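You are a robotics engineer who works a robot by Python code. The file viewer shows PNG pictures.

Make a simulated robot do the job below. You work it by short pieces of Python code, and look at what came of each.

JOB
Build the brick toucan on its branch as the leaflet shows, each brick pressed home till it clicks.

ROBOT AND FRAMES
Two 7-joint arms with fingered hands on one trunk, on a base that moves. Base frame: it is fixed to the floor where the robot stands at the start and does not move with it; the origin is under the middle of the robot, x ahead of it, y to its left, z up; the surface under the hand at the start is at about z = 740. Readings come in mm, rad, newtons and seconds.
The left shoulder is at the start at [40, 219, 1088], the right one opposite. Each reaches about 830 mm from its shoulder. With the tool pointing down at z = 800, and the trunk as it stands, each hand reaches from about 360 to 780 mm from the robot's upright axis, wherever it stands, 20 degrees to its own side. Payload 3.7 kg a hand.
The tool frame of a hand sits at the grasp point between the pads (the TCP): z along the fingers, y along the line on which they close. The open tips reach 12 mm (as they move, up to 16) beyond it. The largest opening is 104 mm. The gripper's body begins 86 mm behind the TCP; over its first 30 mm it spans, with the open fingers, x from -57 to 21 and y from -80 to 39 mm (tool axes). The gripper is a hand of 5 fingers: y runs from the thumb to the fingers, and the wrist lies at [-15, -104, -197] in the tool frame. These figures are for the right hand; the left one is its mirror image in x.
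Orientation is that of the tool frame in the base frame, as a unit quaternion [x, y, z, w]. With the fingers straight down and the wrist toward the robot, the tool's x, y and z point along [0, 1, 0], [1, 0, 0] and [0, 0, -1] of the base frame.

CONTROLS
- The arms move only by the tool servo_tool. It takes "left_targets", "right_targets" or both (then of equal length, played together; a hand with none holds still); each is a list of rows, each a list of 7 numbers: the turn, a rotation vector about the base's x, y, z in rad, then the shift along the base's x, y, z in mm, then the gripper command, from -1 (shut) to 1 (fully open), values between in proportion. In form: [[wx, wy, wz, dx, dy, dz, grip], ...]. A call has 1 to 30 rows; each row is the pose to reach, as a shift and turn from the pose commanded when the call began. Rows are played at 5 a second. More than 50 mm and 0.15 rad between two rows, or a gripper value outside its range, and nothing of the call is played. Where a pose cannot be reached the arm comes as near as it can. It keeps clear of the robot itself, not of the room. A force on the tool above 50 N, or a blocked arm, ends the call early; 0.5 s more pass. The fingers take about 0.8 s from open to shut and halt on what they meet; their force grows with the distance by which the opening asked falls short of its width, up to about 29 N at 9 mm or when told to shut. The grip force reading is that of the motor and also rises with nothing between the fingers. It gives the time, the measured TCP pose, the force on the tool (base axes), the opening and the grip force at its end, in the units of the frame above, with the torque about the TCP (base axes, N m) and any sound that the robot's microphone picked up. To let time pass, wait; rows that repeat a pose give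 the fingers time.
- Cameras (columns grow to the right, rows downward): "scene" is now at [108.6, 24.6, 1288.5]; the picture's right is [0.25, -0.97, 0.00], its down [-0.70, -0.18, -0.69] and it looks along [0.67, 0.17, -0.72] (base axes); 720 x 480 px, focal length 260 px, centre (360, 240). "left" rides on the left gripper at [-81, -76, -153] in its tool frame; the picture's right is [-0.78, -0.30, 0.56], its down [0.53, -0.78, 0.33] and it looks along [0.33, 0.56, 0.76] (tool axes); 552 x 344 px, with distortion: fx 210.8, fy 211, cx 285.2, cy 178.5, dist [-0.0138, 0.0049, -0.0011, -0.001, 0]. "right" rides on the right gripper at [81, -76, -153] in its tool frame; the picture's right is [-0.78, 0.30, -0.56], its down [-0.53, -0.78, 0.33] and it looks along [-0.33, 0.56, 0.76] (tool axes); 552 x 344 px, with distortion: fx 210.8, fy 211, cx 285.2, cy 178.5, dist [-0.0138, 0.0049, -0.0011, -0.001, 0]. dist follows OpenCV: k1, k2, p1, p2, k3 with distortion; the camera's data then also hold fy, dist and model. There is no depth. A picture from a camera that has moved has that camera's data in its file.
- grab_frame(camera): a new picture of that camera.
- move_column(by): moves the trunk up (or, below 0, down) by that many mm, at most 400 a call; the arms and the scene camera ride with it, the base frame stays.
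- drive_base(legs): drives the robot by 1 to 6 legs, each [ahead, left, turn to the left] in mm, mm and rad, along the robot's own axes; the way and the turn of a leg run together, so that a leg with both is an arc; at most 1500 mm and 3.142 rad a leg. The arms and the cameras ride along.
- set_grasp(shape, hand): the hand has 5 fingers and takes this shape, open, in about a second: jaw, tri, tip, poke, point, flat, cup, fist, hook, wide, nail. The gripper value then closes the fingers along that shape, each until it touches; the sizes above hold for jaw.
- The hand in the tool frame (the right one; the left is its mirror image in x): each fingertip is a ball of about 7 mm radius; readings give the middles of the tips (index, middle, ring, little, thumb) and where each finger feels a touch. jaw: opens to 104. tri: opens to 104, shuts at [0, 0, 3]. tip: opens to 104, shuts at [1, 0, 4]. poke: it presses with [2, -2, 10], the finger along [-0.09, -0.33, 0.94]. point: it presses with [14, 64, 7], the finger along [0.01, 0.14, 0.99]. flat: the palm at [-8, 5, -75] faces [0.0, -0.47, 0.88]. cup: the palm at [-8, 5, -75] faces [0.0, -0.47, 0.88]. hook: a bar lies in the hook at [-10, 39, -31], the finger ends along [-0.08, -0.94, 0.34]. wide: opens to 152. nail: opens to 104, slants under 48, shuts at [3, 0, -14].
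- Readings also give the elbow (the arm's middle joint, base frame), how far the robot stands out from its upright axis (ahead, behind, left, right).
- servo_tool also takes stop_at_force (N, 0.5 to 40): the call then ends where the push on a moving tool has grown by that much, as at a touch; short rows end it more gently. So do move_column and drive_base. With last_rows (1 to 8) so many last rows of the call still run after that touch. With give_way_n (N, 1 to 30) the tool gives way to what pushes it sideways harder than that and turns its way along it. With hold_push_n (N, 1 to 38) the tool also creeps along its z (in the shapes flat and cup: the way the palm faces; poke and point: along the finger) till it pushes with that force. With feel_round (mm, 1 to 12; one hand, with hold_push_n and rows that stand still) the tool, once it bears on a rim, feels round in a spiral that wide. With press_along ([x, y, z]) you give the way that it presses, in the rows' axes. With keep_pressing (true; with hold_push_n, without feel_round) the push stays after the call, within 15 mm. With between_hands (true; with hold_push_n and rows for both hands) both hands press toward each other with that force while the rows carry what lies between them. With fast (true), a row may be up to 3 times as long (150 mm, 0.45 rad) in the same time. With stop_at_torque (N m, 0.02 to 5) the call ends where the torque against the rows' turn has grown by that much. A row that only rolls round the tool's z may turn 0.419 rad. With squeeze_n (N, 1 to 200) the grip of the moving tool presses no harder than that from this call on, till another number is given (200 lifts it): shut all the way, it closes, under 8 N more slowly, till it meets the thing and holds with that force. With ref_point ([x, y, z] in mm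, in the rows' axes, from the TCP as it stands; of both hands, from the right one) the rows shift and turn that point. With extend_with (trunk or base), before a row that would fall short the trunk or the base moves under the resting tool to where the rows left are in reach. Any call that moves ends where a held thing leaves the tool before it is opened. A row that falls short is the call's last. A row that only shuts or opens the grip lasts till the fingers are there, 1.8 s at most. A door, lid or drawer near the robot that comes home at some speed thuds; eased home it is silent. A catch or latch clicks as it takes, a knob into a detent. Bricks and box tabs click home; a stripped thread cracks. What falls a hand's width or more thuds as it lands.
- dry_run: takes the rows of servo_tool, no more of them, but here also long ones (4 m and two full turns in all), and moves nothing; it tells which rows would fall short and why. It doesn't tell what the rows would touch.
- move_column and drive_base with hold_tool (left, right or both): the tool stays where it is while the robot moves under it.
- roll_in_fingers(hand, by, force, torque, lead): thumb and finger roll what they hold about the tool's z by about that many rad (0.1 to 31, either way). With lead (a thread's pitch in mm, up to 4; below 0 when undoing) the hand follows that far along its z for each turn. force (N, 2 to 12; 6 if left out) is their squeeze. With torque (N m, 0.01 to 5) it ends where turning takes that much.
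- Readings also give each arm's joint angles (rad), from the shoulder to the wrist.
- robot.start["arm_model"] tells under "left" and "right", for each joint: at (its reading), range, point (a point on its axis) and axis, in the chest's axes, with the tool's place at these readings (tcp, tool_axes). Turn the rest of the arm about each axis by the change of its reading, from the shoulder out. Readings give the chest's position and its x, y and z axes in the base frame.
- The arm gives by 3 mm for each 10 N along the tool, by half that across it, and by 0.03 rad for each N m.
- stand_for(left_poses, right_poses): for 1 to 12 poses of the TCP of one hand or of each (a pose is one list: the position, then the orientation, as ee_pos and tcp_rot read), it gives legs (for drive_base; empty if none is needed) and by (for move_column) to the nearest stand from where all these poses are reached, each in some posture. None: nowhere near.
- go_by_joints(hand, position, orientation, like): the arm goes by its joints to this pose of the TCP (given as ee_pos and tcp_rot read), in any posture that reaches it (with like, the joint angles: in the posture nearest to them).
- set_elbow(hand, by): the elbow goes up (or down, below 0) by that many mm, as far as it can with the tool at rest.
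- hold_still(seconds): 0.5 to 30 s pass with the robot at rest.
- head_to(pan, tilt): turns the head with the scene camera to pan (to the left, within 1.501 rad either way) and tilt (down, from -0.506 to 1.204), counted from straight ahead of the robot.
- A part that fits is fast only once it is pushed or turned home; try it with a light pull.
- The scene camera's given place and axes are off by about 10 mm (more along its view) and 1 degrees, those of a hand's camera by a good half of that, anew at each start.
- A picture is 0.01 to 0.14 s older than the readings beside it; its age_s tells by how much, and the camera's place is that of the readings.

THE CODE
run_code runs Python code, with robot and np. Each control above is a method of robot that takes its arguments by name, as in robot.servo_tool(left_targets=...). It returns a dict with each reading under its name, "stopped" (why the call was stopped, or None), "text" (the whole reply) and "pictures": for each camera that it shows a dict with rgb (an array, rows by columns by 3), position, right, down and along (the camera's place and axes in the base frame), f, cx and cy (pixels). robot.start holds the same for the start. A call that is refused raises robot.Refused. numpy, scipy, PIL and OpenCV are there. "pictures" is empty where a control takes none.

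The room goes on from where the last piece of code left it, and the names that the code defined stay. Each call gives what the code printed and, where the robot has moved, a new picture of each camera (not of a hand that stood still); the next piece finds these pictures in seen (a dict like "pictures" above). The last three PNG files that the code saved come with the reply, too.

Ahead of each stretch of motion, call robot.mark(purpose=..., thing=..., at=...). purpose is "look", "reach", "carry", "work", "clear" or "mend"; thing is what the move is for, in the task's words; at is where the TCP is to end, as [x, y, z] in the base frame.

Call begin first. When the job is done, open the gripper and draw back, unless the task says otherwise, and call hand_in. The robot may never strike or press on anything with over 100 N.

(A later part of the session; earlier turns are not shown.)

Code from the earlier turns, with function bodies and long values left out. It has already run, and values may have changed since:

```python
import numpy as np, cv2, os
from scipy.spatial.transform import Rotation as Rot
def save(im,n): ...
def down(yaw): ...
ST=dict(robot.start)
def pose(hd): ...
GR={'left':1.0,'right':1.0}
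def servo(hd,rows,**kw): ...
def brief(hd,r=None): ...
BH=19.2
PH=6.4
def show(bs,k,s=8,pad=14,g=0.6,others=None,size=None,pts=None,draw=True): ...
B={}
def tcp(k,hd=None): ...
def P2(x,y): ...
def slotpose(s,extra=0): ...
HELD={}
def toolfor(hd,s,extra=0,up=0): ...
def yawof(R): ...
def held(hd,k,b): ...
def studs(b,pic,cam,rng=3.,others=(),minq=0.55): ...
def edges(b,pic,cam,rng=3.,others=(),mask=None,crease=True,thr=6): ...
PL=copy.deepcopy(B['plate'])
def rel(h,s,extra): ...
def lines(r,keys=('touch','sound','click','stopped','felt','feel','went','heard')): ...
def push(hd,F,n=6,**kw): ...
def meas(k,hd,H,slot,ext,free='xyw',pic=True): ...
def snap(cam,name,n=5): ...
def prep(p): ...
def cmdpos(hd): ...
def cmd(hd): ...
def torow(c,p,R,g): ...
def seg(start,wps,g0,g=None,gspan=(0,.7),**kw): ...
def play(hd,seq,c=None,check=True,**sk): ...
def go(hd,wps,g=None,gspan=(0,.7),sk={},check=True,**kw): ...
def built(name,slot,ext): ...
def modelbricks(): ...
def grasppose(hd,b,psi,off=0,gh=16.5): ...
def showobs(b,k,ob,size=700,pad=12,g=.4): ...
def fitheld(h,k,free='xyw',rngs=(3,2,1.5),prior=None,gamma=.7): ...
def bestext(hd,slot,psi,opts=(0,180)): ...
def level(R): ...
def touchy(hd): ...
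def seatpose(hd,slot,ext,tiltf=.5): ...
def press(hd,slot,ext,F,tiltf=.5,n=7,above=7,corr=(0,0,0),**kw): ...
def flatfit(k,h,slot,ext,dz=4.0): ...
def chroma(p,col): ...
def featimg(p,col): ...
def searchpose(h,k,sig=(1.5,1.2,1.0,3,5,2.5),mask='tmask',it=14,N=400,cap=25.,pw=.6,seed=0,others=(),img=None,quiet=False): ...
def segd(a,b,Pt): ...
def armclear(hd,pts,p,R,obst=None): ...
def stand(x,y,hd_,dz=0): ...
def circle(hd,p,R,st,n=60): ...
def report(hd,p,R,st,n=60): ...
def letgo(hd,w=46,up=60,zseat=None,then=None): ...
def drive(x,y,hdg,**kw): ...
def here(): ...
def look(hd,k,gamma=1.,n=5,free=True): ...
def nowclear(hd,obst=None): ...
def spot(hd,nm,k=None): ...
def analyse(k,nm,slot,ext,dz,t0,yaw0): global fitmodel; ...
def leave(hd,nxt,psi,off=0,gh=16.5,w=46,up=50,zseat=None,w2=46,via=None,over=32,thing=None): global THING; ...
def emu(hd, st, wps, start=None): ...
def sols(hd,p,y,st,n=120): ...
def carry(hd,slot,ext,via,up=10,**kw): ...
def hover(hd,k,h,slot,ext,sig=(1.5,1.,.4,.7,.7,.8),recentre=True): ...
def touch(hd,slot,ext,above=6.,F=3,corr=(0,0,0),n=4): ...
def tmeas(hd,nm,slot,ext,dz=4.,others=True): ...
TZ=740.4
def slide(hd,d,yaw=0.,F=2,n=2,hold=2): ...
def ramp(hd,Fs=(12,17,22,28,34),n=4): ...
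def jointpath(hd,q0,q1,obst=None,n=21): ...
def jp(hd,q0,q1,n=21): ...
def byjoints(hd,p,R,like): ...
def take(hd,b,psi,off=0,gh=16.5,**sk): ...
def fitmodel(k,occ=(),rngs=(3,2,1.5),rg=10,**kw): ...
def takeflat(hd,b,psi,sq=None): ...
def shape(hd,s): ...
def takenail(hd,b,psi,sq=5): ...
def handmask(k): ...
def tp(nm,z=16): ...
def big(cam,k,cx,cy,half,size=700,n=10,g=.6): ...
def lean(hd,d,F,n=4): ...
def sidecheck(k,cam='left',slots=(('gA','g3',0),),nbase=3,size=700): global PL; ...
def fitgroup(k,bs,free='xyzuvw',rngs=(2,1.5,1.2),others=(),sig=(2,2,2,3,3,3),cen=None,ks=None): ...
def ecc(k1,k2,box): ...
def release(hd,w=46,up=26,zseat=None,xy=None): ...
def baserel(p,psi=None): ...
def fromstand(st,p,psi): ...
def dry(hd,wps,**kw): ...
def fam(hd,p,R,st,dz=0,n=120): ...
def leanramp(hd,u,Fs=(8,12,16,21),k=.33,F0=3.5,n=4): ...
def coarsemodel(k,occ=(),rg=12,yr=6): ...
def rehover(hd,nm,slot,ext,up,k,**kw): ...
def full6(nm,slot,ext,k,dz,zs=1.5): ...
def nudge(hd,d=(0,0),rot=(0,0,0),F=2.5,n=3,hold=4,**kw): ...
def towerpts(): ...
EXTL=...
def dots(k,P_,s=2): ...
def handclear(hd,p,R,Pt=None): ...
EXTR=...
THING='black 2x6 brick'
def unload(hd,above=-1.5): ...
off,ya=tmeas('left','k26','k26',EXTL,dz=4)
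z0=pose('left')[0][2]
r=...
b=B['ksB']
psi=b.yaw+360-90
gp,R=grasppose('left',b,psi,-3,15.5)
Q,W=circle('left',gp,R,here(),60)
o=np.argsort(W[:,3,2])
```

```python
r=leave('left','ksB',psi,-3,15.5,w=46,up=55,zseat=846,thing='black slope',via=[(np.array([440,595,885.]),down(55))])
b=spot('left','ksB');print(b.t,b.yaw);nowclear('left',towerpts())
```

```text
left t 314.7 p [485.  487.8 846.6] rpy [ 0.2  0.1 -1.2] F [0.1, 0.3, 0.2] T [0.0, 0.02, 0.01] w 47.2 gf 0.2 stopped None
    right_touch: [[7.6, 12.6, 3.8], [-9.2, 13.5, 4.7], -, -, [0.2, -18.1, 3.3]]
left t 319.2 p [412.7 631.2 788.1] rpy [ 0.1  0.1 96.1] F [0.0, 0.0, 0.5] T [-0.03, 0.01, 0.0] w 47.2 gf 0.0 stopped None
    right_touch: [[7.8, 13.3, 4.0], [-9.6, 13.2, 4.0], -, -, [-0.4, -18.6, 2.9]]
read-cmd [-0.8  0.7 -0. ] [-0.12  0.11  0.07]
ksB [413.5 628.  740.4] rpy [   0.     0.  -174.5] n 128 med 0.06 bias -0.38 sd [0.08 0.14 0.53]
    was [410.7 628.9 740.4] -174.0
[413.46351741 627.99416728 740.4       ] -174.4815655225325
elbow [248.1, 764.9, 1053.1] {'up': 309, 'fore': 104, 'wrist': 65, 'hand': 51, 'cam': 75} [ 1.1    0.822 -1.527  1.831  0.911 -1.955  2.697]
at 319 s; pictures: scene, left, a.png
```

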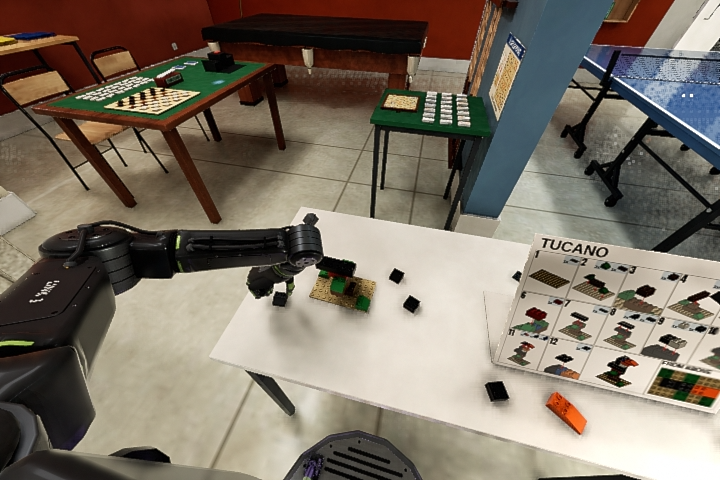

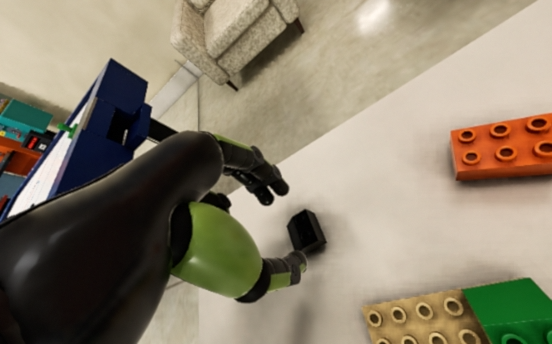

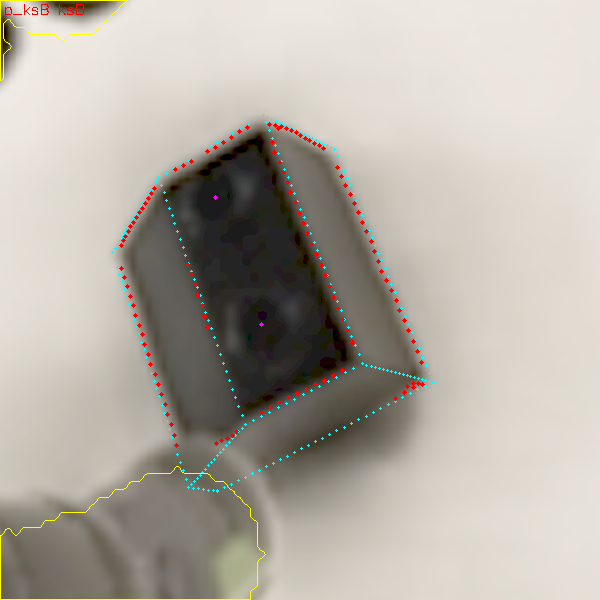

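```python
B['ksB']=b;psi=b.yaw+360-90
H=take('left',b,psi,-3,15.5,squeeze_n=20);print(HELD['left'][1])
if H is not None and ST['left_width']>18 and ST['left_finger_force']>12:
    c=cmd('left');pS,RS=toolfor('left','ks1',0,0);print(pS,yawof(RS))
    robot.mark(purpose='carry',thing=THING,at=pS.tolist())
    r=go('left',[(c[0]+[0,3,50],c[1]),(np.array([440,700,860.]),down(55)),(np.array([475,770,900.]),down(5))],vmax=38,acc=11,blend=30);nowclear('left',towerpts())
    if r is not None and not r['stopped']:
        THING='black 2x4 brick'
        r=carry('right','k24',EXTR,[(np.array([400,60,1040.]),down(-45)),(np.array([440,300,960.]),down(-15))],up=12,top=45,blend=30)
        look('right','o_k24',n=8);h=hover('right','o_k24',B['k24'],'k24',EXTR);nowclear('right',towerpts())
```

```text
left t 320.9 p [416.2 630.5 754.4] rpy [ 0.1 -0.  95.5] F [0.3, -0.1, 0.7] T [-0.01, 0.03, 0.02] w 47.2 gf 0.1 stopped None
    right_touch: [[8.0, 13.5, 3.5], [-8.8, 13.0, 4.1], -, -, [-1.4, -18.2, 2.6]]
read-cmd [ 0.1  0.3 -1.4] [-0.01  0.11 -0.02]
ksB [411.2 629.9 741.2] rpy [   0.     0.  -174.2] n 146 med 0.05 bias -0.35 sd [0.08 0.14 0.49]
ksB in tool [ 4.8  0.2 14.5] rot [0.  0.  0.3]
off centre by 1.8498387554337725
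left t 321.3 p [414.2 630.2 756.3] rpy [ 0.1  0.1 95.5] F [-0.1, 0.2, 0.5] T [0.01, 0.0, 0.01] w 47.2 gf 0.0 stopped None
    right_touch: [[8.0, 13.9, 4.0], [-9.0, 13.5, 3.9], -, -, [0.0, -17.2, 3.0]]
left t 322.6 p [414.2 630.2 756.6] rpy [ 0.1  0.1 95.5] F [-0.3, -0.2, 0.7] T [0.02, 0.01, 0.01] w 28.3 gf 19.9 stopped None
    left_touch: [[-9.1, 14.8, 3.8], [8.5, 15.5, 4.0], -, -, [0.2, -14.9, 2.8]]
    right_touch: [[9.7, 12.9, 3.9], [-8.3, 13.4, 3.8], -, -, [0.2, -19.3, 2.8]]
[ 3.         -1.7        14.54990027]
[487.84782516 524.90748342 863.74990027] [ 0.   0.  -2.1]
left t 327.3 p [474.3 770.1 898.2] rpy [-0.1  0.1  5.3] F [-0.2, 0.9, 0.1] T [0.01, 0.0, -0.01] w 24.5 gf 20.8 stopped None
    left_touch: [[-8.8, 15.6, 3.2], [9.1, 14.8, 4.1], -, -, [-0.2, -15.9, 3.1]]
    right_touch: [[8.8, 13.2, 4.2], [-8.5, 12.8, 4.4], -, -, [-1.3, -19.0, 3.0]]
elbow [92.3, 859.1, 1145.7] {'up': 466, 'fore': 306, 'wrist': 266, 'hand': 212, 'cam': 235} [ 1.319  1.473 -1.496  1.829  1.141 -0.846  0.616]
right t 332.9 p [486.3 483.4 877.6] rpy [-0.   0.2 -2.4] F [-0.9, -1.1, -0.3] T [0.02, 0.01, 0.01] w 20.9 gf 24.8 stopped None
    left_touch: [[-8.2, 16.1, 3.4], [9.2, 15.7, 3.1], -, -, [-0.5, -16.8, 2.5]]
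    right_touch: [[9.0, 13.6, 3.9], [-8.9, 13.5, 3.4], -, -, [0.0, -18.9, 3.8]]
read-cmd [-0.6  0.6  0.9] [ 0.    0.16 -0.33]
search [ 1.5 -1.9  0.2  0.5  0.  -0.6] score [154.4] from [82.] k24 in tool [-1.5 -4.2 16.4] rot [  -0.5    0.  -179.4]
k24 [482.4 481.3 860.3] rpy [ -0.5   0.  -91.6] n 87 med 0.08 bias -0.3 sd [0.16 0.15 0.35]
k24 in tool [-1.6 -4.4 16.4] rot [  -0.5    0.  -179.3]
coarse [-2.0, 0.0, 0.0] model [482.9 480.1 738.3] [0.12, 0.32, -91.89] n 1078 med 0.07 sd [0.1  0.1  0.34 0.07 0.08 0.06 0.06]
  off slot: world [-0.1  1.9 13.2] rot [-0.3  0.7  0.3]
elbow [346.0, 181.3, 1112.8] {'up': 334, 'fore': 199, 'wrist': 144, 'hand': 15, 'cam': 179} [ 1.436 -0.173 -1.684  1.34  -2.328  1.471 -1.503]
at 333 s; pictures: scene, right, left, a.png
```

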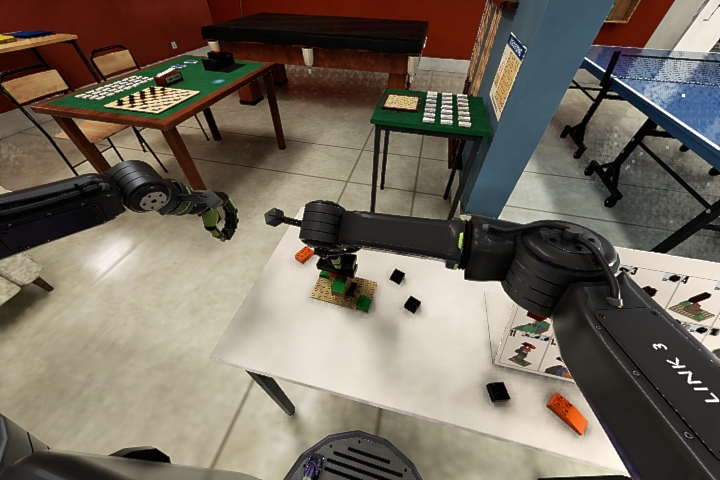

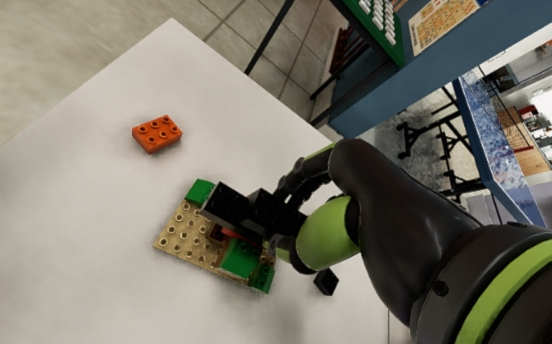

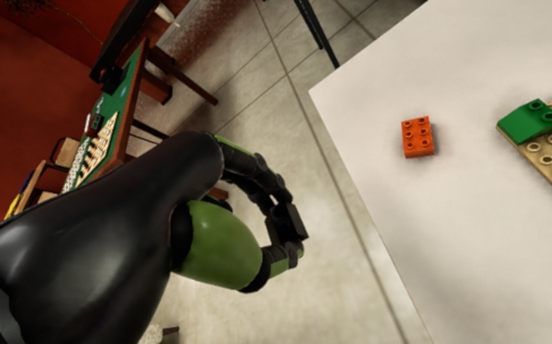

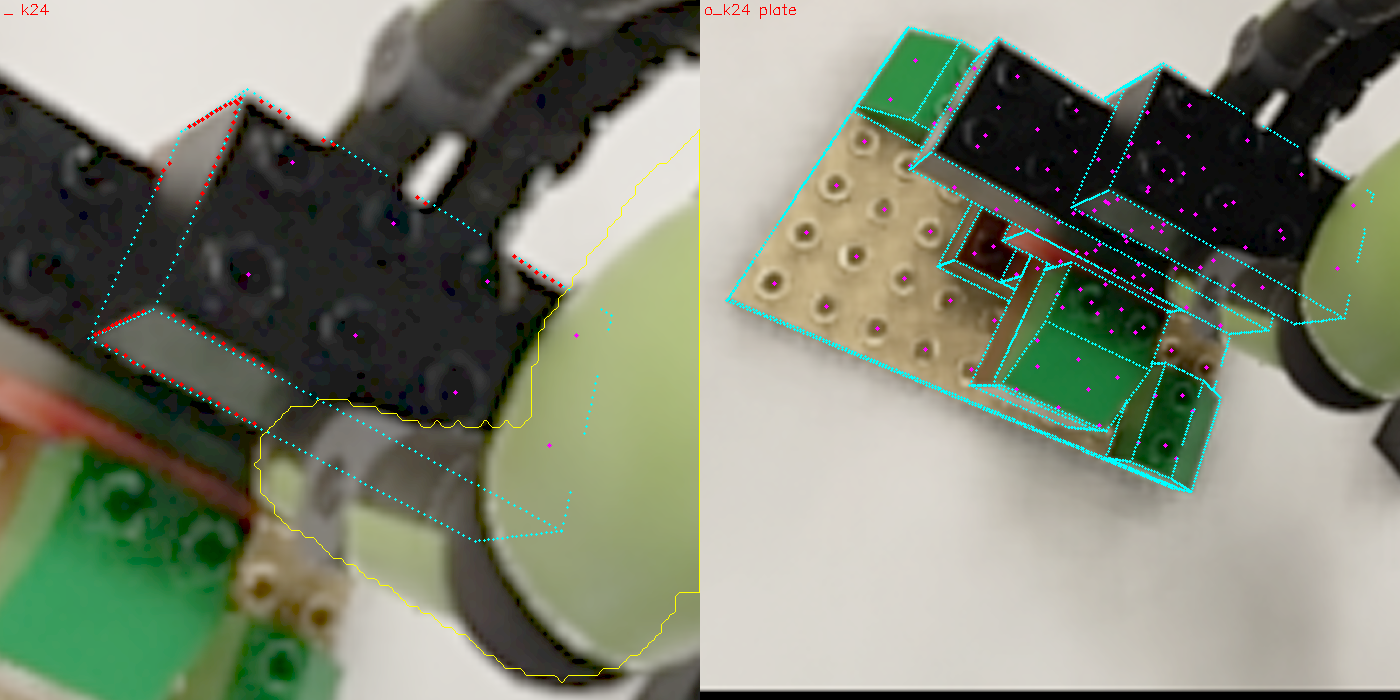

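```python
r=touch('right','k24',EXTR,above=7,F=2.5,n=5)
off,ya=tmeas('right','k24','k24',EXTR,dz=4);print(off,ya,cmd('right')[0])
```

```text
seat [487.  480.8 863.5] [ 0.    0.   -2.54]
right t 333.9 p [488.1 481.  871.3] rpy [-0.   0.2 -2.4] F [0.1, 0.4, -0.3] T [0.0, 0.04, 0.0] w 20.9 gf 25.2 stopped None
    left_touch: [[-8.3, 14.4, 4.0], [9.0, 14.6, 2.9], -, -, [-0.8, -16.0, 3.5]]
    right_touch: [[9.1, 12.6, 3.8], [-9.2, 13.0, 3.7], -, -, [0.2, -18.8, 2.6]]
right t 335.2 p [487.3 480.7 866.7] rpy [ 0.1  0.2 -2.4] F [-1.0, 0.3, 5.2] T [0.06, 0.02, 0.0] w 20.9 gf 24.9 stopped None
    left_touch: [[-8.4, 14.6, 4.4], [8.9, 15.4, 3.3], -, -, [-1.0, -16.1, 3.2]]
    right_touch: [[8.9, 13.2, 3.9], [-9.3, 12.9, 3.7], -, -, [0.6, -19.0, 2.9]]
above seat 3.2
coarse [-1.0, 0.0, 0.0] model [481.5 480.3 739.3] [0.03, 0.37, -92.05] n 1069 med 0.07 sd [0.11 0.1  0.32 0.07 0.08 0.06 0.06]
t23_k24 off [-0.06  0.53] [-0.43  0.54] yaw 0.1 -0.3 tcp over seat 18.6 k24 in tool [-0.9 -6.2 14.6] rot [   0.3    0.3 -179.9]
[-0.24321262  0.53377385] -0.09797968000541402 [486.90222342 480.80029286 865.7       ]
at 335 s; pictures: scene, right, a.png
```

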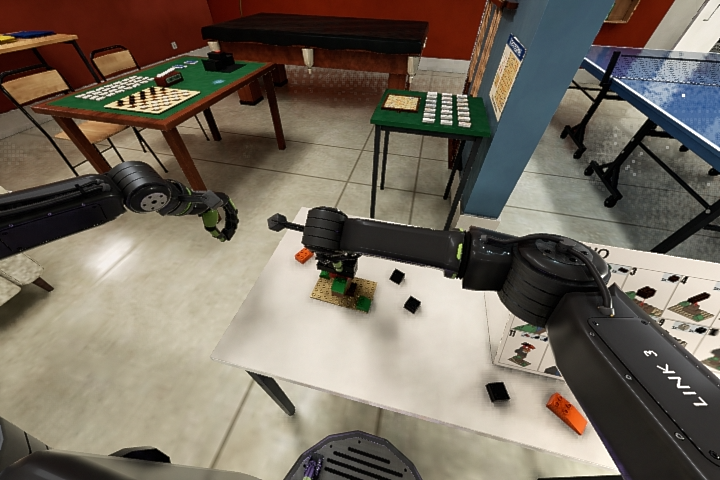

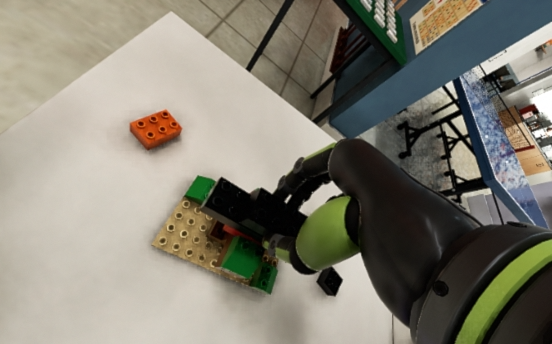

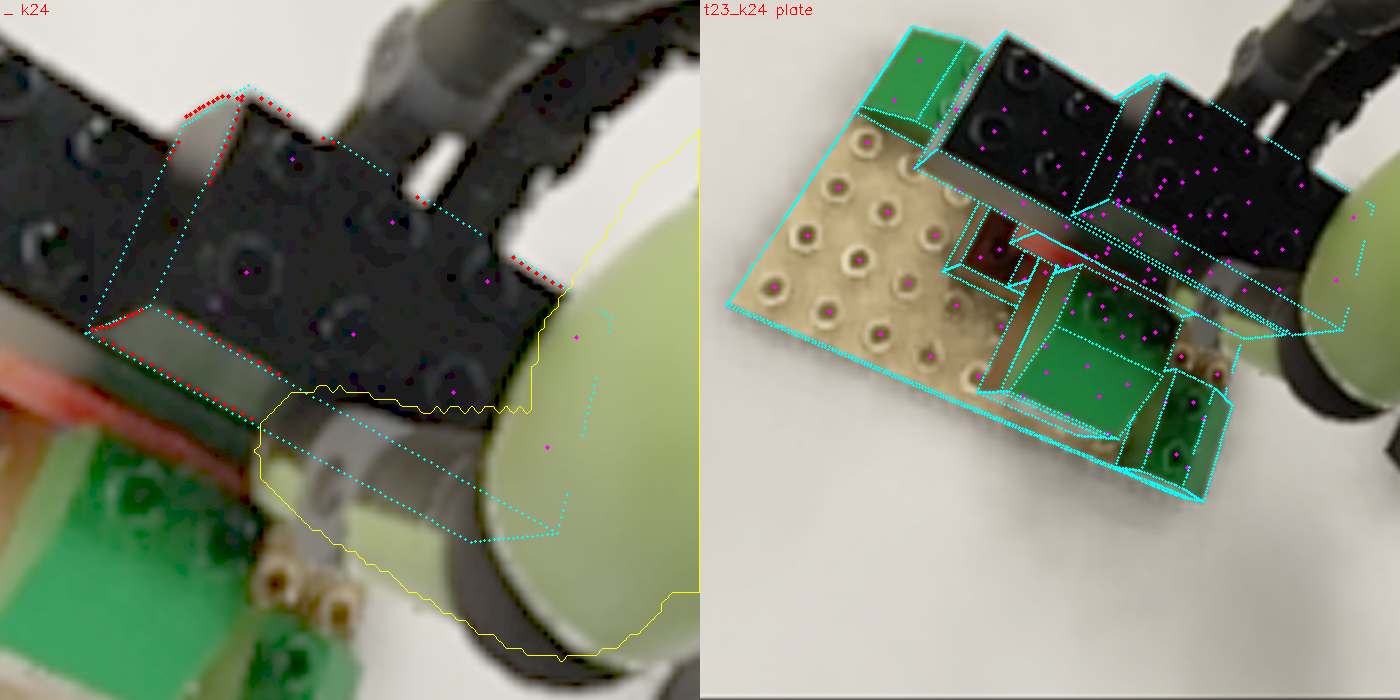

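```python
z0=pose('right')[0][2]
r=push('right',18,4)
if 'heard' not in r and not r['stopped']:
    r=push('right',26,5);print('sunk',z0-pose('right')[0][2])
    if 'heard' not in r and not r['stopped'] and z0-pose('right')[0][2]>2.2: r=ramp('right',(31,36),4)
```

```text
right t 336.4 p [487.1 481.  864.1] rpy [ 0.2  0.  -2.4] F [-1.0, -1.2, 14.2] T [-0.03, 0.06, -0.03] w 21.8 gf 25.3 stopped None
    left_touch: [[-8.7, 14.6, 3.2], [9.3, 14.7, 3.2], -, -, [0.0, -15.9, 3.6]]
    right_touch: [[8.8, 12.3, 3.7], [-9.4, 12.2, 2.6], -, -, [-0.3, -18.8, 2.2]]
right t 337.6 p [487.5 482.  860.8] rpy [ 0.3 -0.2 -2.4] F [-0.2, -3.6, 24.0] T [-0.02, 0.07, -0.04] w 22.3 gf 25.6 stopped None
    left_touch: [[-8.9, 14.7, 4.2], [8.3, 15.3, 2.5], -, -, [-1.0, -16.0, 2.7]]
    right_touch: [[9.2, 11.8, 3.5], [-7.8, 12.4, 2.6], -, -, [0.1, -20.0, 3.3]]
    heard: click
sunk 5.900000000000091
at 338 s; pictures: scene, right
```

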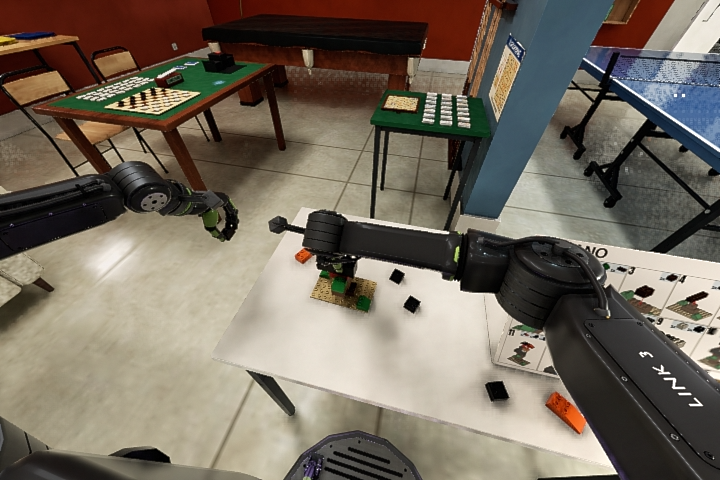

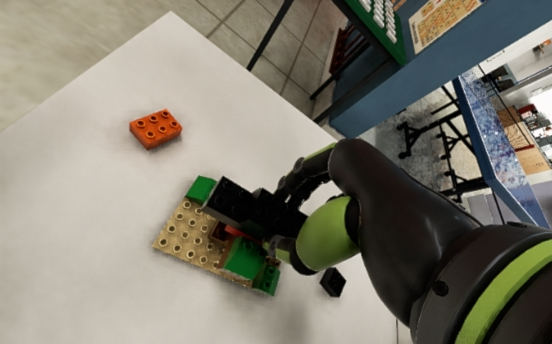

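```python
built('k24','k24',EXTR);PL.set(483,480.3,TZ,-92.0)
def fingerpose(tip,psi,shape_='poke',lean=0.,leandir=(0,-1)):
    f,t={'poke':([-0.09,-0.33,0.94],[2,-2,10]),'point':([0.01,0.14,0.99],[14,64,7])}[shape_];f=np.array(f)/np.linalg.norm(f)
    ax=np.cross(f,[0,0,1]);A=Rot.from_rotvec(ax/np.linalg.norm(ax)*np.arccos(f[2])).as_matrix();R=down(psi)@A
    u=np.r_[leandir,0]/np.linalg.norm(leandir);R=Rot.from_rotvec(np.cross([0,0,1],u)*np.radians(lean)).as_matrix()@R
    return np.array(tip)-R@np.array(t,float),R
def capsules(hd,p,R,sh='tri'):
    sg=-1 if hd=='left' else 1;T=lambda v:p+R@(np.array(v,float)*[sg,1,1])
    cs=[([-15,-104,-197],[-17,-40,-115],42),([-6,10,-80],[-28,10,-80],30),([-6,-25,-105],[-28,-25,-105],30),([0,-30,-30],[0,-38,-80],20),([85,-85,-165],[81,-76,-153],24),([85,-85,-165],[10,-95,-175],10)]
    if sh=='tri': cs+=[([9,19,4],[9,36,-28],9),([9,36,-28],[9,28,-70],12),([0,-21,3],[0,-33,-25],9)]
    if sh=='poke': cs+=[([3,0,3],[8,25,-65],10)]
    if sh=='point': cs+=[([14,63,0],[12,50,-45],10),([12,50,-45],[10,25,-80],12)]
    return [(T(a),T(b),r) for a,b,r in cs]
def capdist(A,B_):
    best=(1e9,)
    for i,(a,b,r) in enumerate(A):
        P_=a+np.linspace(0,1,12)[:,None]*(b-a)
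        for j,(c_,d_,s) in enumerate(B_):
            d=segd(c_,d_,P_)-r-s
            if d<best[0]: best=(round(d),i,j)
    return best
tipW=PL.t+PL.R@[16,0,PH+(19/3)*BH];print(tipW)
pL,RL=toolfor('left','ks1',0,0)
for sh in('poke','point'):
  for psi_ in(20,35,50,65,80):
    for ln in(0,15):
        p_,R_=fingerpose(tipW,psi_,sh,ln)
        d=dry('right',[(pose('right')[0]+[0,0,50],down(0)),(p_+[0,0,40],R_),(p_,R_)])['text'].split('\n')[0]
        print(sh,psi_,ln,[capdist(capsules('left',pL+[0,0,z],RL),capsules('right',p_,R_,sh)) for z in(0,30)],'ok' if 'every' in d else d[28:130])
```

```text
[482.44160805 464.30974677 868.4       ]
poke 20 0 [(-11, 4, 0), (9, 4, 0)] ok
poke 20 15 [(13, 4, 4), (29, 4, 4)]  row 3 (row 3: joint 5 at its end (1 is at the shoulder); short by 34.0 mm and 0.035 rad; another post
poke 35 0 [(6, 4, 0), (23, 4, 0)] ok
poke 35 15 [(24, 4, 4), (41, 6, 6)] ok
poke 50 0 [(14, 4, 4), (30, 4, 4)] ok
poke 50 15 [(41, 6, 6), (41, 6, 6)] ok
poke 65 0 [(26, 4, 4), (32, 1, 1)] ok
poke 65 15 [(41, 3, 6), (41, 6, 6)] ok
poke 80 0 [(27, 1, 6), (29, 1, 1)] ok
poke 80 15 [(41, 6, 6), (41, 6, 6)] ok
point 20 0 [(-26, 4, 0), (-20, 4, 0)] ok
point 20 15 [(4, 4, 4), (2, 4, 4)] ok
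point 35 0 [(-5, 4, 0), (1, 4, 0)] ok
point 35 15 [(14, 4, 4), (17, 4, 4)] ok
point 50 0 [(4, 4, 4), (3, 4, 4)] ok
point 50 15 [(33, 4, 4), (38, 4, 4)] ok
point 65 0 [(16, 4, 4), (15, 4, 4)] ok
point 65 15 [(41, 6, 6), (40, 6, 6)] ok
point 80 0 [(35, 4, 4), (35, 4, 4)]  row 2, 3 (row 2: joint 7 at its end (1 is at the shoulder); short by 14.0 mm and 0.244 rad; another p
point 80 15 [(41, 6, 6), (40, 6, 6)]  row 2, 3 (row 2: joint 7 at its end (1 is at the shoulder); short by 14.0 mm and 0.244 rad; another p
at 338 s; pictures: scene
```

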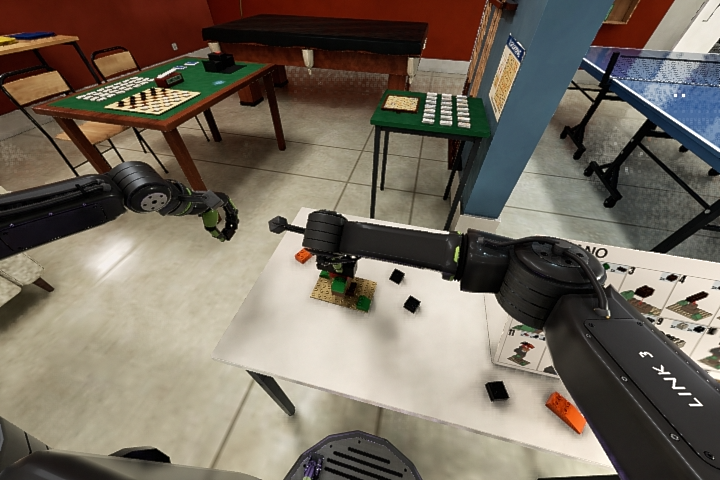

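```python
r=letgo('right',46,42,zseat=864)
pF,RF=fingerpose(tipW,58,'poke',10)
THING='toucan body (hold it down)';robot.mark(purpose='reach',thing=THING,at=pF.tolist())
shape('right','poke')
r=go('right',[(pF+[0,0,32],RF),(pF+[0,0,16],RF)],vmax=24,acc=9,blend=8);nowclear('right',towerpts());print(ST['right_fingertips'])
p=snap('right','f1',8);snap('scene','f1s',6)
save(cv2.resize(p['rgb'],None,fx=2,fy=2,interpolation=cv2.INTER_CUBIC),'a.png')
```

```text
right t 340.5 p [486.3 480.7 905.7] rpy [-0.1  0.2 -2.4] F [-0.5, -0.5, 0.0] T [0.02, -0.03, -0.01] w 47.6 gf 0.0 stopped None
    left_touch: [[-8.6, 15.4, 4.4], [9.2, 15.1, 2.8], -, -, [-0.4, -15.9, 2.5]]
right t 342.1 p [486.1 480.7 905.3] rpy [-0.1  0.2 -2.4] F [-0.8, -0.7, -0.5] T [0.0, -0.01, -0.03] w 0.0 gf 0.1 stopped None
[[2.5, 3.8, 4.5], [-9.2, -3.2, -45.0], [-24.6, -7.1, -52.2], [-38.6, -8.4, -54.1], [9.8, 1.3, -40.1]]
right t 345.2 p [484.3 460.1 894.3] rpy [ 11.9 -27.3  54.9] F [-0.3, 0.0, -0.3] T [0.02, 0.02, 0.01] w 0.0 gf 0.1 stopped None
    left_touch: [[-9.5, 15.5, 4.6], [9.1, 14.3, 3.4], -, -, [-0.7, -17.5, 3.2]]
elbow [335.6, 10.1, 1092.6] {'up': 446, 'fore': 181, 'wrist': 127, 'hand': -2, 'cam': 171} [ 1.356  0.372 -1.751  1.655 -2.51   0.264 -2.166]
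[[1.8, 0.8, 3.0], [-8.8, -3.7, -46.9], [-25.5, -6.8, -54.7], [-38.3, -9.1, -61.1], [5.2, -3.3, -41.3]]
at 345 s; pictures: scene, right, a.png
```

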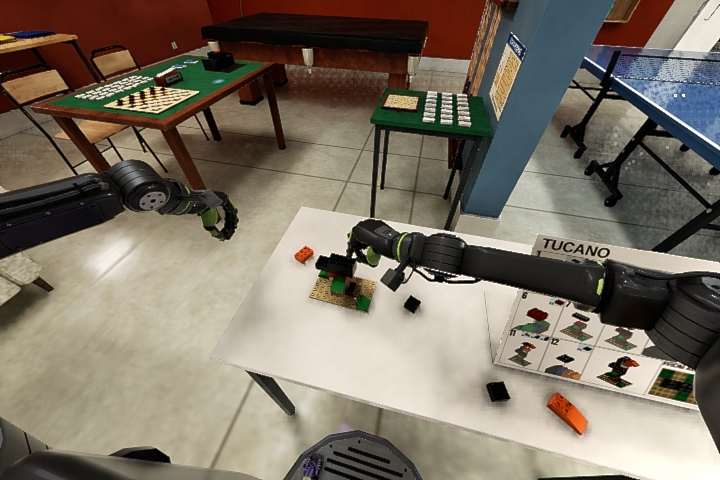

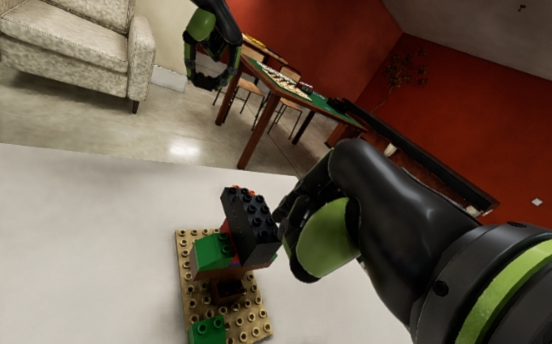

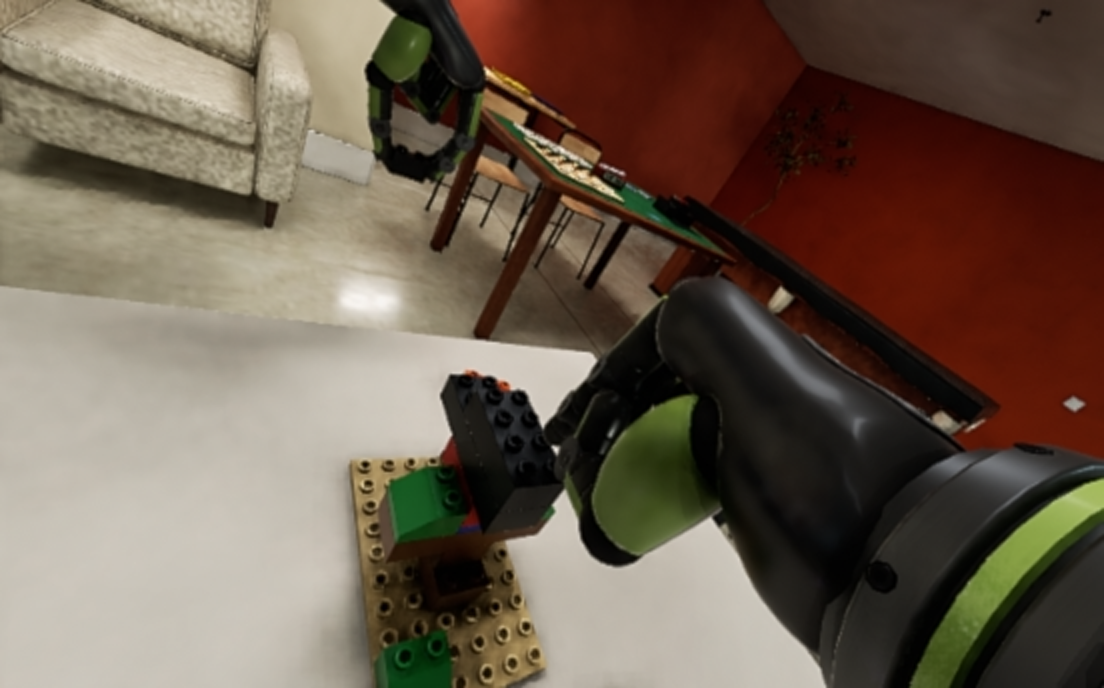

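```python
look('right','f1',n=8);fitmodel('f1',rg=6);tp_,TR=tcp('f1');ball=tp_+TR@np.array([1.9,0.8,3.0])
q=(ball-PL.t)@PL.R;print('ball in model',q.round(1),'top',PH+19/3*BH)
save(show([PL]+modelbricks(),'f1',size=800,pad=8,pts=[ball]),'a.png')
```

```text
read-cmd [ 0.  -0.1  1.3] [-0.07  0.35  0.42]
coarse [-3.0, 1.0, 0.0] model [481.4 482.5 737.1] [0.1, -0.22, -92.04] n 955 med 0.07 sd [0.15 0.14 0.27 0.11 0.1  0.07 0.05]
ball in model [ 19.8   2.8 154. ] top 128.0
at 345 s; pictures: scene, a.png
```

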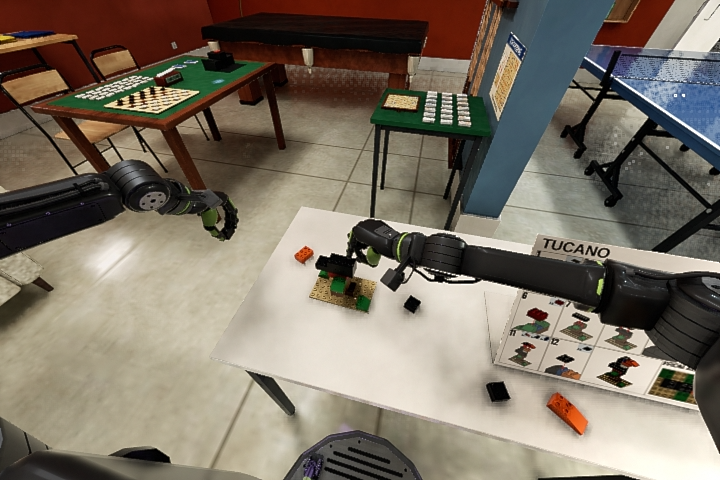

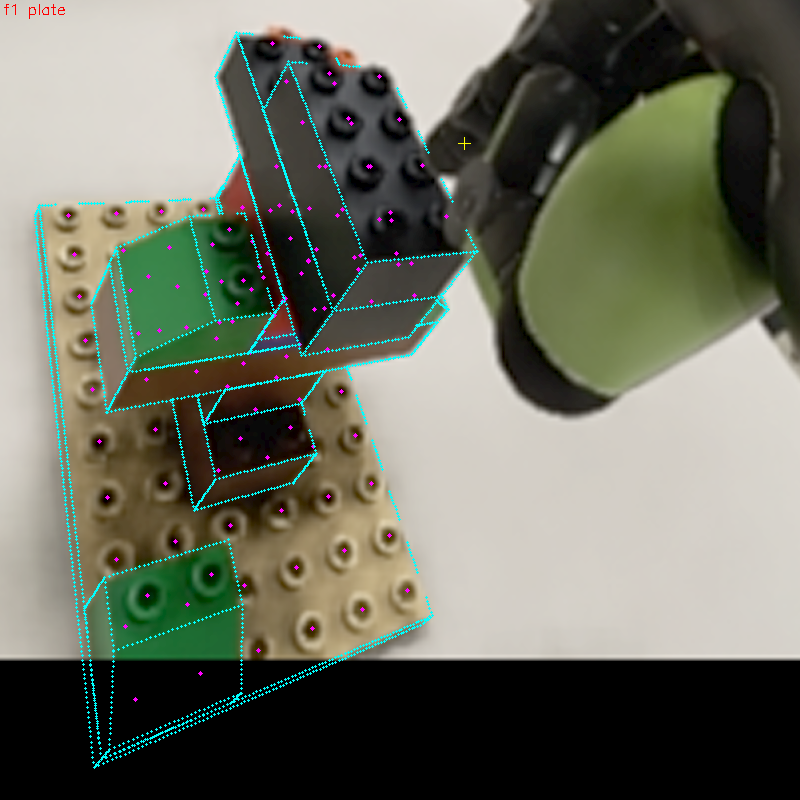

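```python
c=cmd('right');d=PL.R@np.array([-5.3,-2.0,0]);d[2]=0
robot.mark(purpose='work',thing=THING,at=(c[0]+d-[0,0,18]).tolist())
r=play('right',[(c[0]+d*.6-[0,0,3],c[1],GR['right']),(c[0]+d-[0,0,8],c[1],GR['right']),(c[0]+d-[0,0,11],c[1],GR['right'])],c,False,stop_at_force=3)
if not r['stopped']: r=push('right',4,7,press_along=[0,0,-1])
look('right','f2',n=8,free=False);fitmodel('f2',rg=6);tp_,TR=tcp('f2');ball=tp_+TR@np.array(ST['right_fingertips'][0])
q=(ball-PL.t)@PL.R;print('ball in model',q.round(1),'top',PH+19/3*BH,ST['right_fingertips'][0],ST.get('right_touch'))
save(show([PL]+modelbricks(),'f2',size=800,pad=8,pts=[ball],draw=False),'a.png')
```

```text
right t 346.1 p [482.9 466.  881.5] rpy [ 11.8 -27.3  54.8] F [-0.1, 0.5, 0.7] T [-0.02, 0.01, -0.04] w 0.0 gf 0.2 stopped None
    left_touch: [[-9.0, 14.8, 3.2], [9.4, 15.0, 2.7], -, -, [-0.6, -16.5, 2.6]]
right t 347.7 p [481.9 465.  879.9] rpy [ 11.8 -27.4  54.8] F [-0.1, 0.2, 3.1] T [0.02, -0.01, -0.01] w 0.0 gf 0.1 stopped None
    left_touch: [[-8.7, 14.2, 3.8], [9.1, 14.9, 3.0], -, -, [-0.7, -16.8, 3.3]]
    right_touch: [[-2.9, 3.5, 9.8], -, -, -, -]
coarse [0.0, -1.0, 0.0] model [481.2 481.5 739.8] [-0.16, 0.03, -91.86] n 888 med 0.06 sd [0.14 0.13 0.24 0.11 0.09 0.07 0.05]
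ball in model [ 1.350e+01 -1.000e-01  1.382e+02] top 128.0 [1.8, 0.8, 3.0] [[-2.9, 3.5, 9.8], None, None, None, None]
at 348 s; pictures: scene, right, a.png
```

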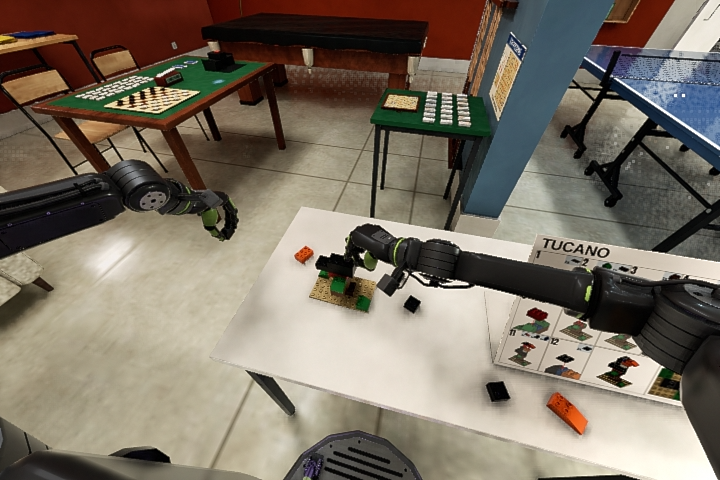

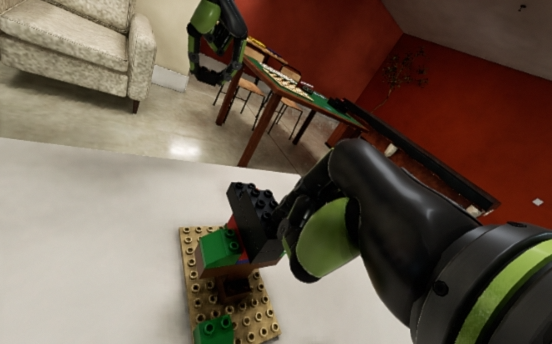

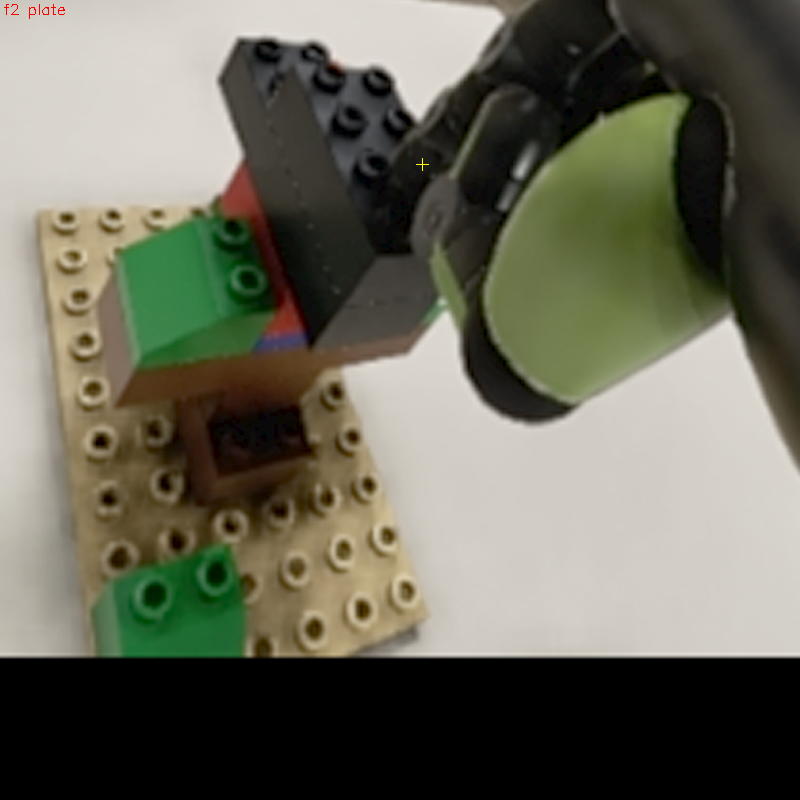

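```python
r=push('right',11,5,press_along=[0,0.08,-1],keep_pressing=True);print(ST['right_mean force'],ST['right_fingertips'][0]);print(r['text'][-400:])
```

```text
right t 349.2 p [482.9 464.4 880.4] rpy [ 11.8 -27.8  54.7] F [-0.9, -3.1, 11.8] T [0.02, -0.07, 0.02] w 0.0 gf 0.0 stopped None
    left_touch: [[-8.9, 15.0, 4.2], [9.4, 14.8, 3.8], -, -, [-0.4, -17.6, 2.9]]
    right_touch: [[-3.5, 3.6, 8.4], -, -, -, -]
[0.04, -1.67, 9.13] [1.8, 0.0, 3.0]
555, 0.258, -2.175]
right_elbow: [333.5, 13.7, 1072.3]
right joints allow a turn about the tool's z of: [2.793, -1.745]
trunk travel left (down, up): [-395.0, 77.0]
robot x, y, heading: [-2.3, 329.7, -0.005]
stands out: [538.0, 348.0, 595.0, 374.0]
chest position: [1.9, 327.9, 1155.8]
chest axes: [[1.0, -0.0032, -0.0009], [0.0032, 1.0, -0.0013], [0.0009, 0.0013, 1.0]]
head pan, tilt: [0.25, 0.806]
at 349 s; pictures: scene
```

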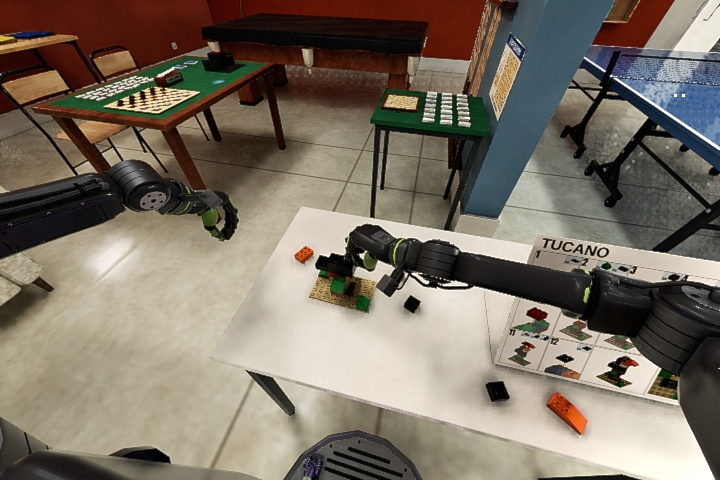

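```python
g_=GR['right'];rows=[[0,0,0,0,-.5,0,g_],[0,0,0,0,-.9,0,g_]]+[[0,0,0,0,-.9,0,g_]]*5
r=servo('right',rows,hold_push_n=20,press_along=[0,-0.1,-1],keep_pressing=True);brief('right');lines(r);print(ST['right_mean force'],ST['right_fingertips'][0])
```

```text
right t 351.0 p [481.3 466.6 877. ] rpy [ 12.  -28.5  55.2] F [0.4, 0.6, 19.4] T [0.16, -0.09, 0.01] w 0.0 gf 0.1 stopped None
    left_touch: [[-9.1, 15.9, 4.3], [8.5, 15.4, 3.3], -, -, [-0.7, -17.5, 3.3]]
    right_touch: [[-3.4, 6.2, 9.2], -, -, -, -]
[-1.18, -0.99, 18.48] [1.8, 2.8, 3.7]
at 351 s; pictures: scene
```

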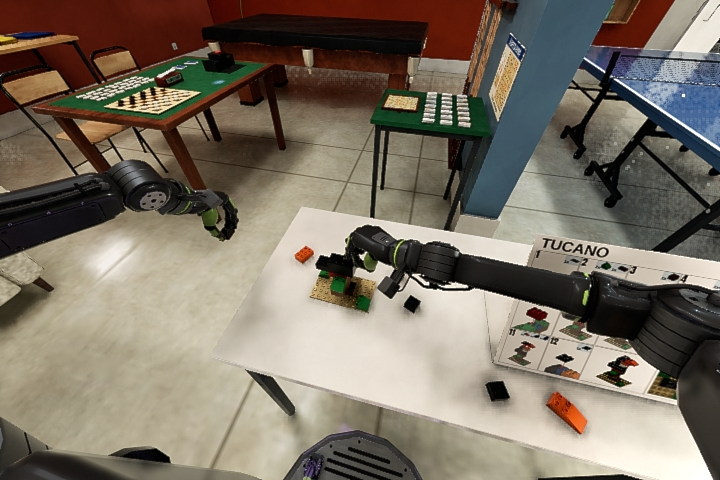

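```python
look('right','f3',n=8,free=False);fitmodel('f3',rg=5);tp_,TR=tcp('f3');print('ball in model',((tp_+TR@np.array(ST['right_fingertips'][0])-PL.t)@PL.R).round(1))
PL.set(484,481,TZ,PL.yaw)
THING='black slope';pS,RS=toolfor('left','ks1',0,0);RS=level(RS);robot.mark(purpose='carry',thing=THING,at=pS.tolist())
c=cmd('left');sq=seg(c,[(pS+[0,70,36],RS),(pS+[0,12,22],RS),(pS+[0,7,12],RS)],-1.,vmax=36,acc=10,blend=12)
print([capdist(capsules('left',p_,R_),capsules('right',*pose('right'),'poke'))[0] for p_,R_,g_ in sq])
r=play('left',sq+[sq[-1]],c);brief('right')
look('left','o_ks1',n=8);h=hover('left','o_ks1',B['ksB'],'ks1',0)
```

```text
coarse [-1.0, -1.0, 0.0] model [481.3 481.2 738.1] [-0.05, -0.01, -91.85] n 858 med 0.06 sd [0.14 0.12 0.24 0.11 0.09 0.07 0.05]
ball in model [  9.9   0.4 137.4]
[222, 210, 190, 166, 142, 120, 100, 73, 52, 43, 41]
left t 353.6 p [487.3 532.4 876.5] rpy [-0.2 -0.1 -1.6] F [0.5, -0.5, -0.4] T [0.0, 0.02, 0.02] w 24.9 gf 19.7 stopped None
    left_touch: [[-9.6, 14.8, 3.8], [8.9, 14.3, 2.5], -, -, [-1.6, -17.1, 3.0]]
    right_touch: [[-2.1, 4.1, 7.1], -, -, -, -]
right t 353.6 p [483.1 466.2 878.2] rpy [ 12.  -28.5  55. ] F [0.7, 0.5, 20.3] T [0.15, -0.09, 0.0] w 0.0 gf 0.1 stopped None
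read-cmd [ 0.1 -0.2  0.6] [-0.24 -0.08  0.23]
search [ 1.4  0.3 -0.  -0.2 -0.1 -1.1] score [144.2] from [108.] ksB in tool [ 4.4 -1.5 14.5] rot [-0.2  0.1  1.1]
ksB [485.8 537.  861.4] rpy [-0.2  0.1 89.9] n 68 med 0.13 bias -0.4 sd [0.22 0.12 0.6 ]
ksB in tool [ 4.3 -1.6 14.5] rot [-0.2  0.1  1.7]
coarse [-1.0, 0.0, 0.0] model [483.  481.3 738.9] [0.01, 0.47, -92.23] n 1083 med 0.11 sd [0.1  0.08 0.34 0.07 0.08 0.07 0.07]
  off slot: world [ 1.1  8.6 13.2] rot [-0.6 -0.2  1.9]
at 354 s; pictures: scene, left, a.png
```

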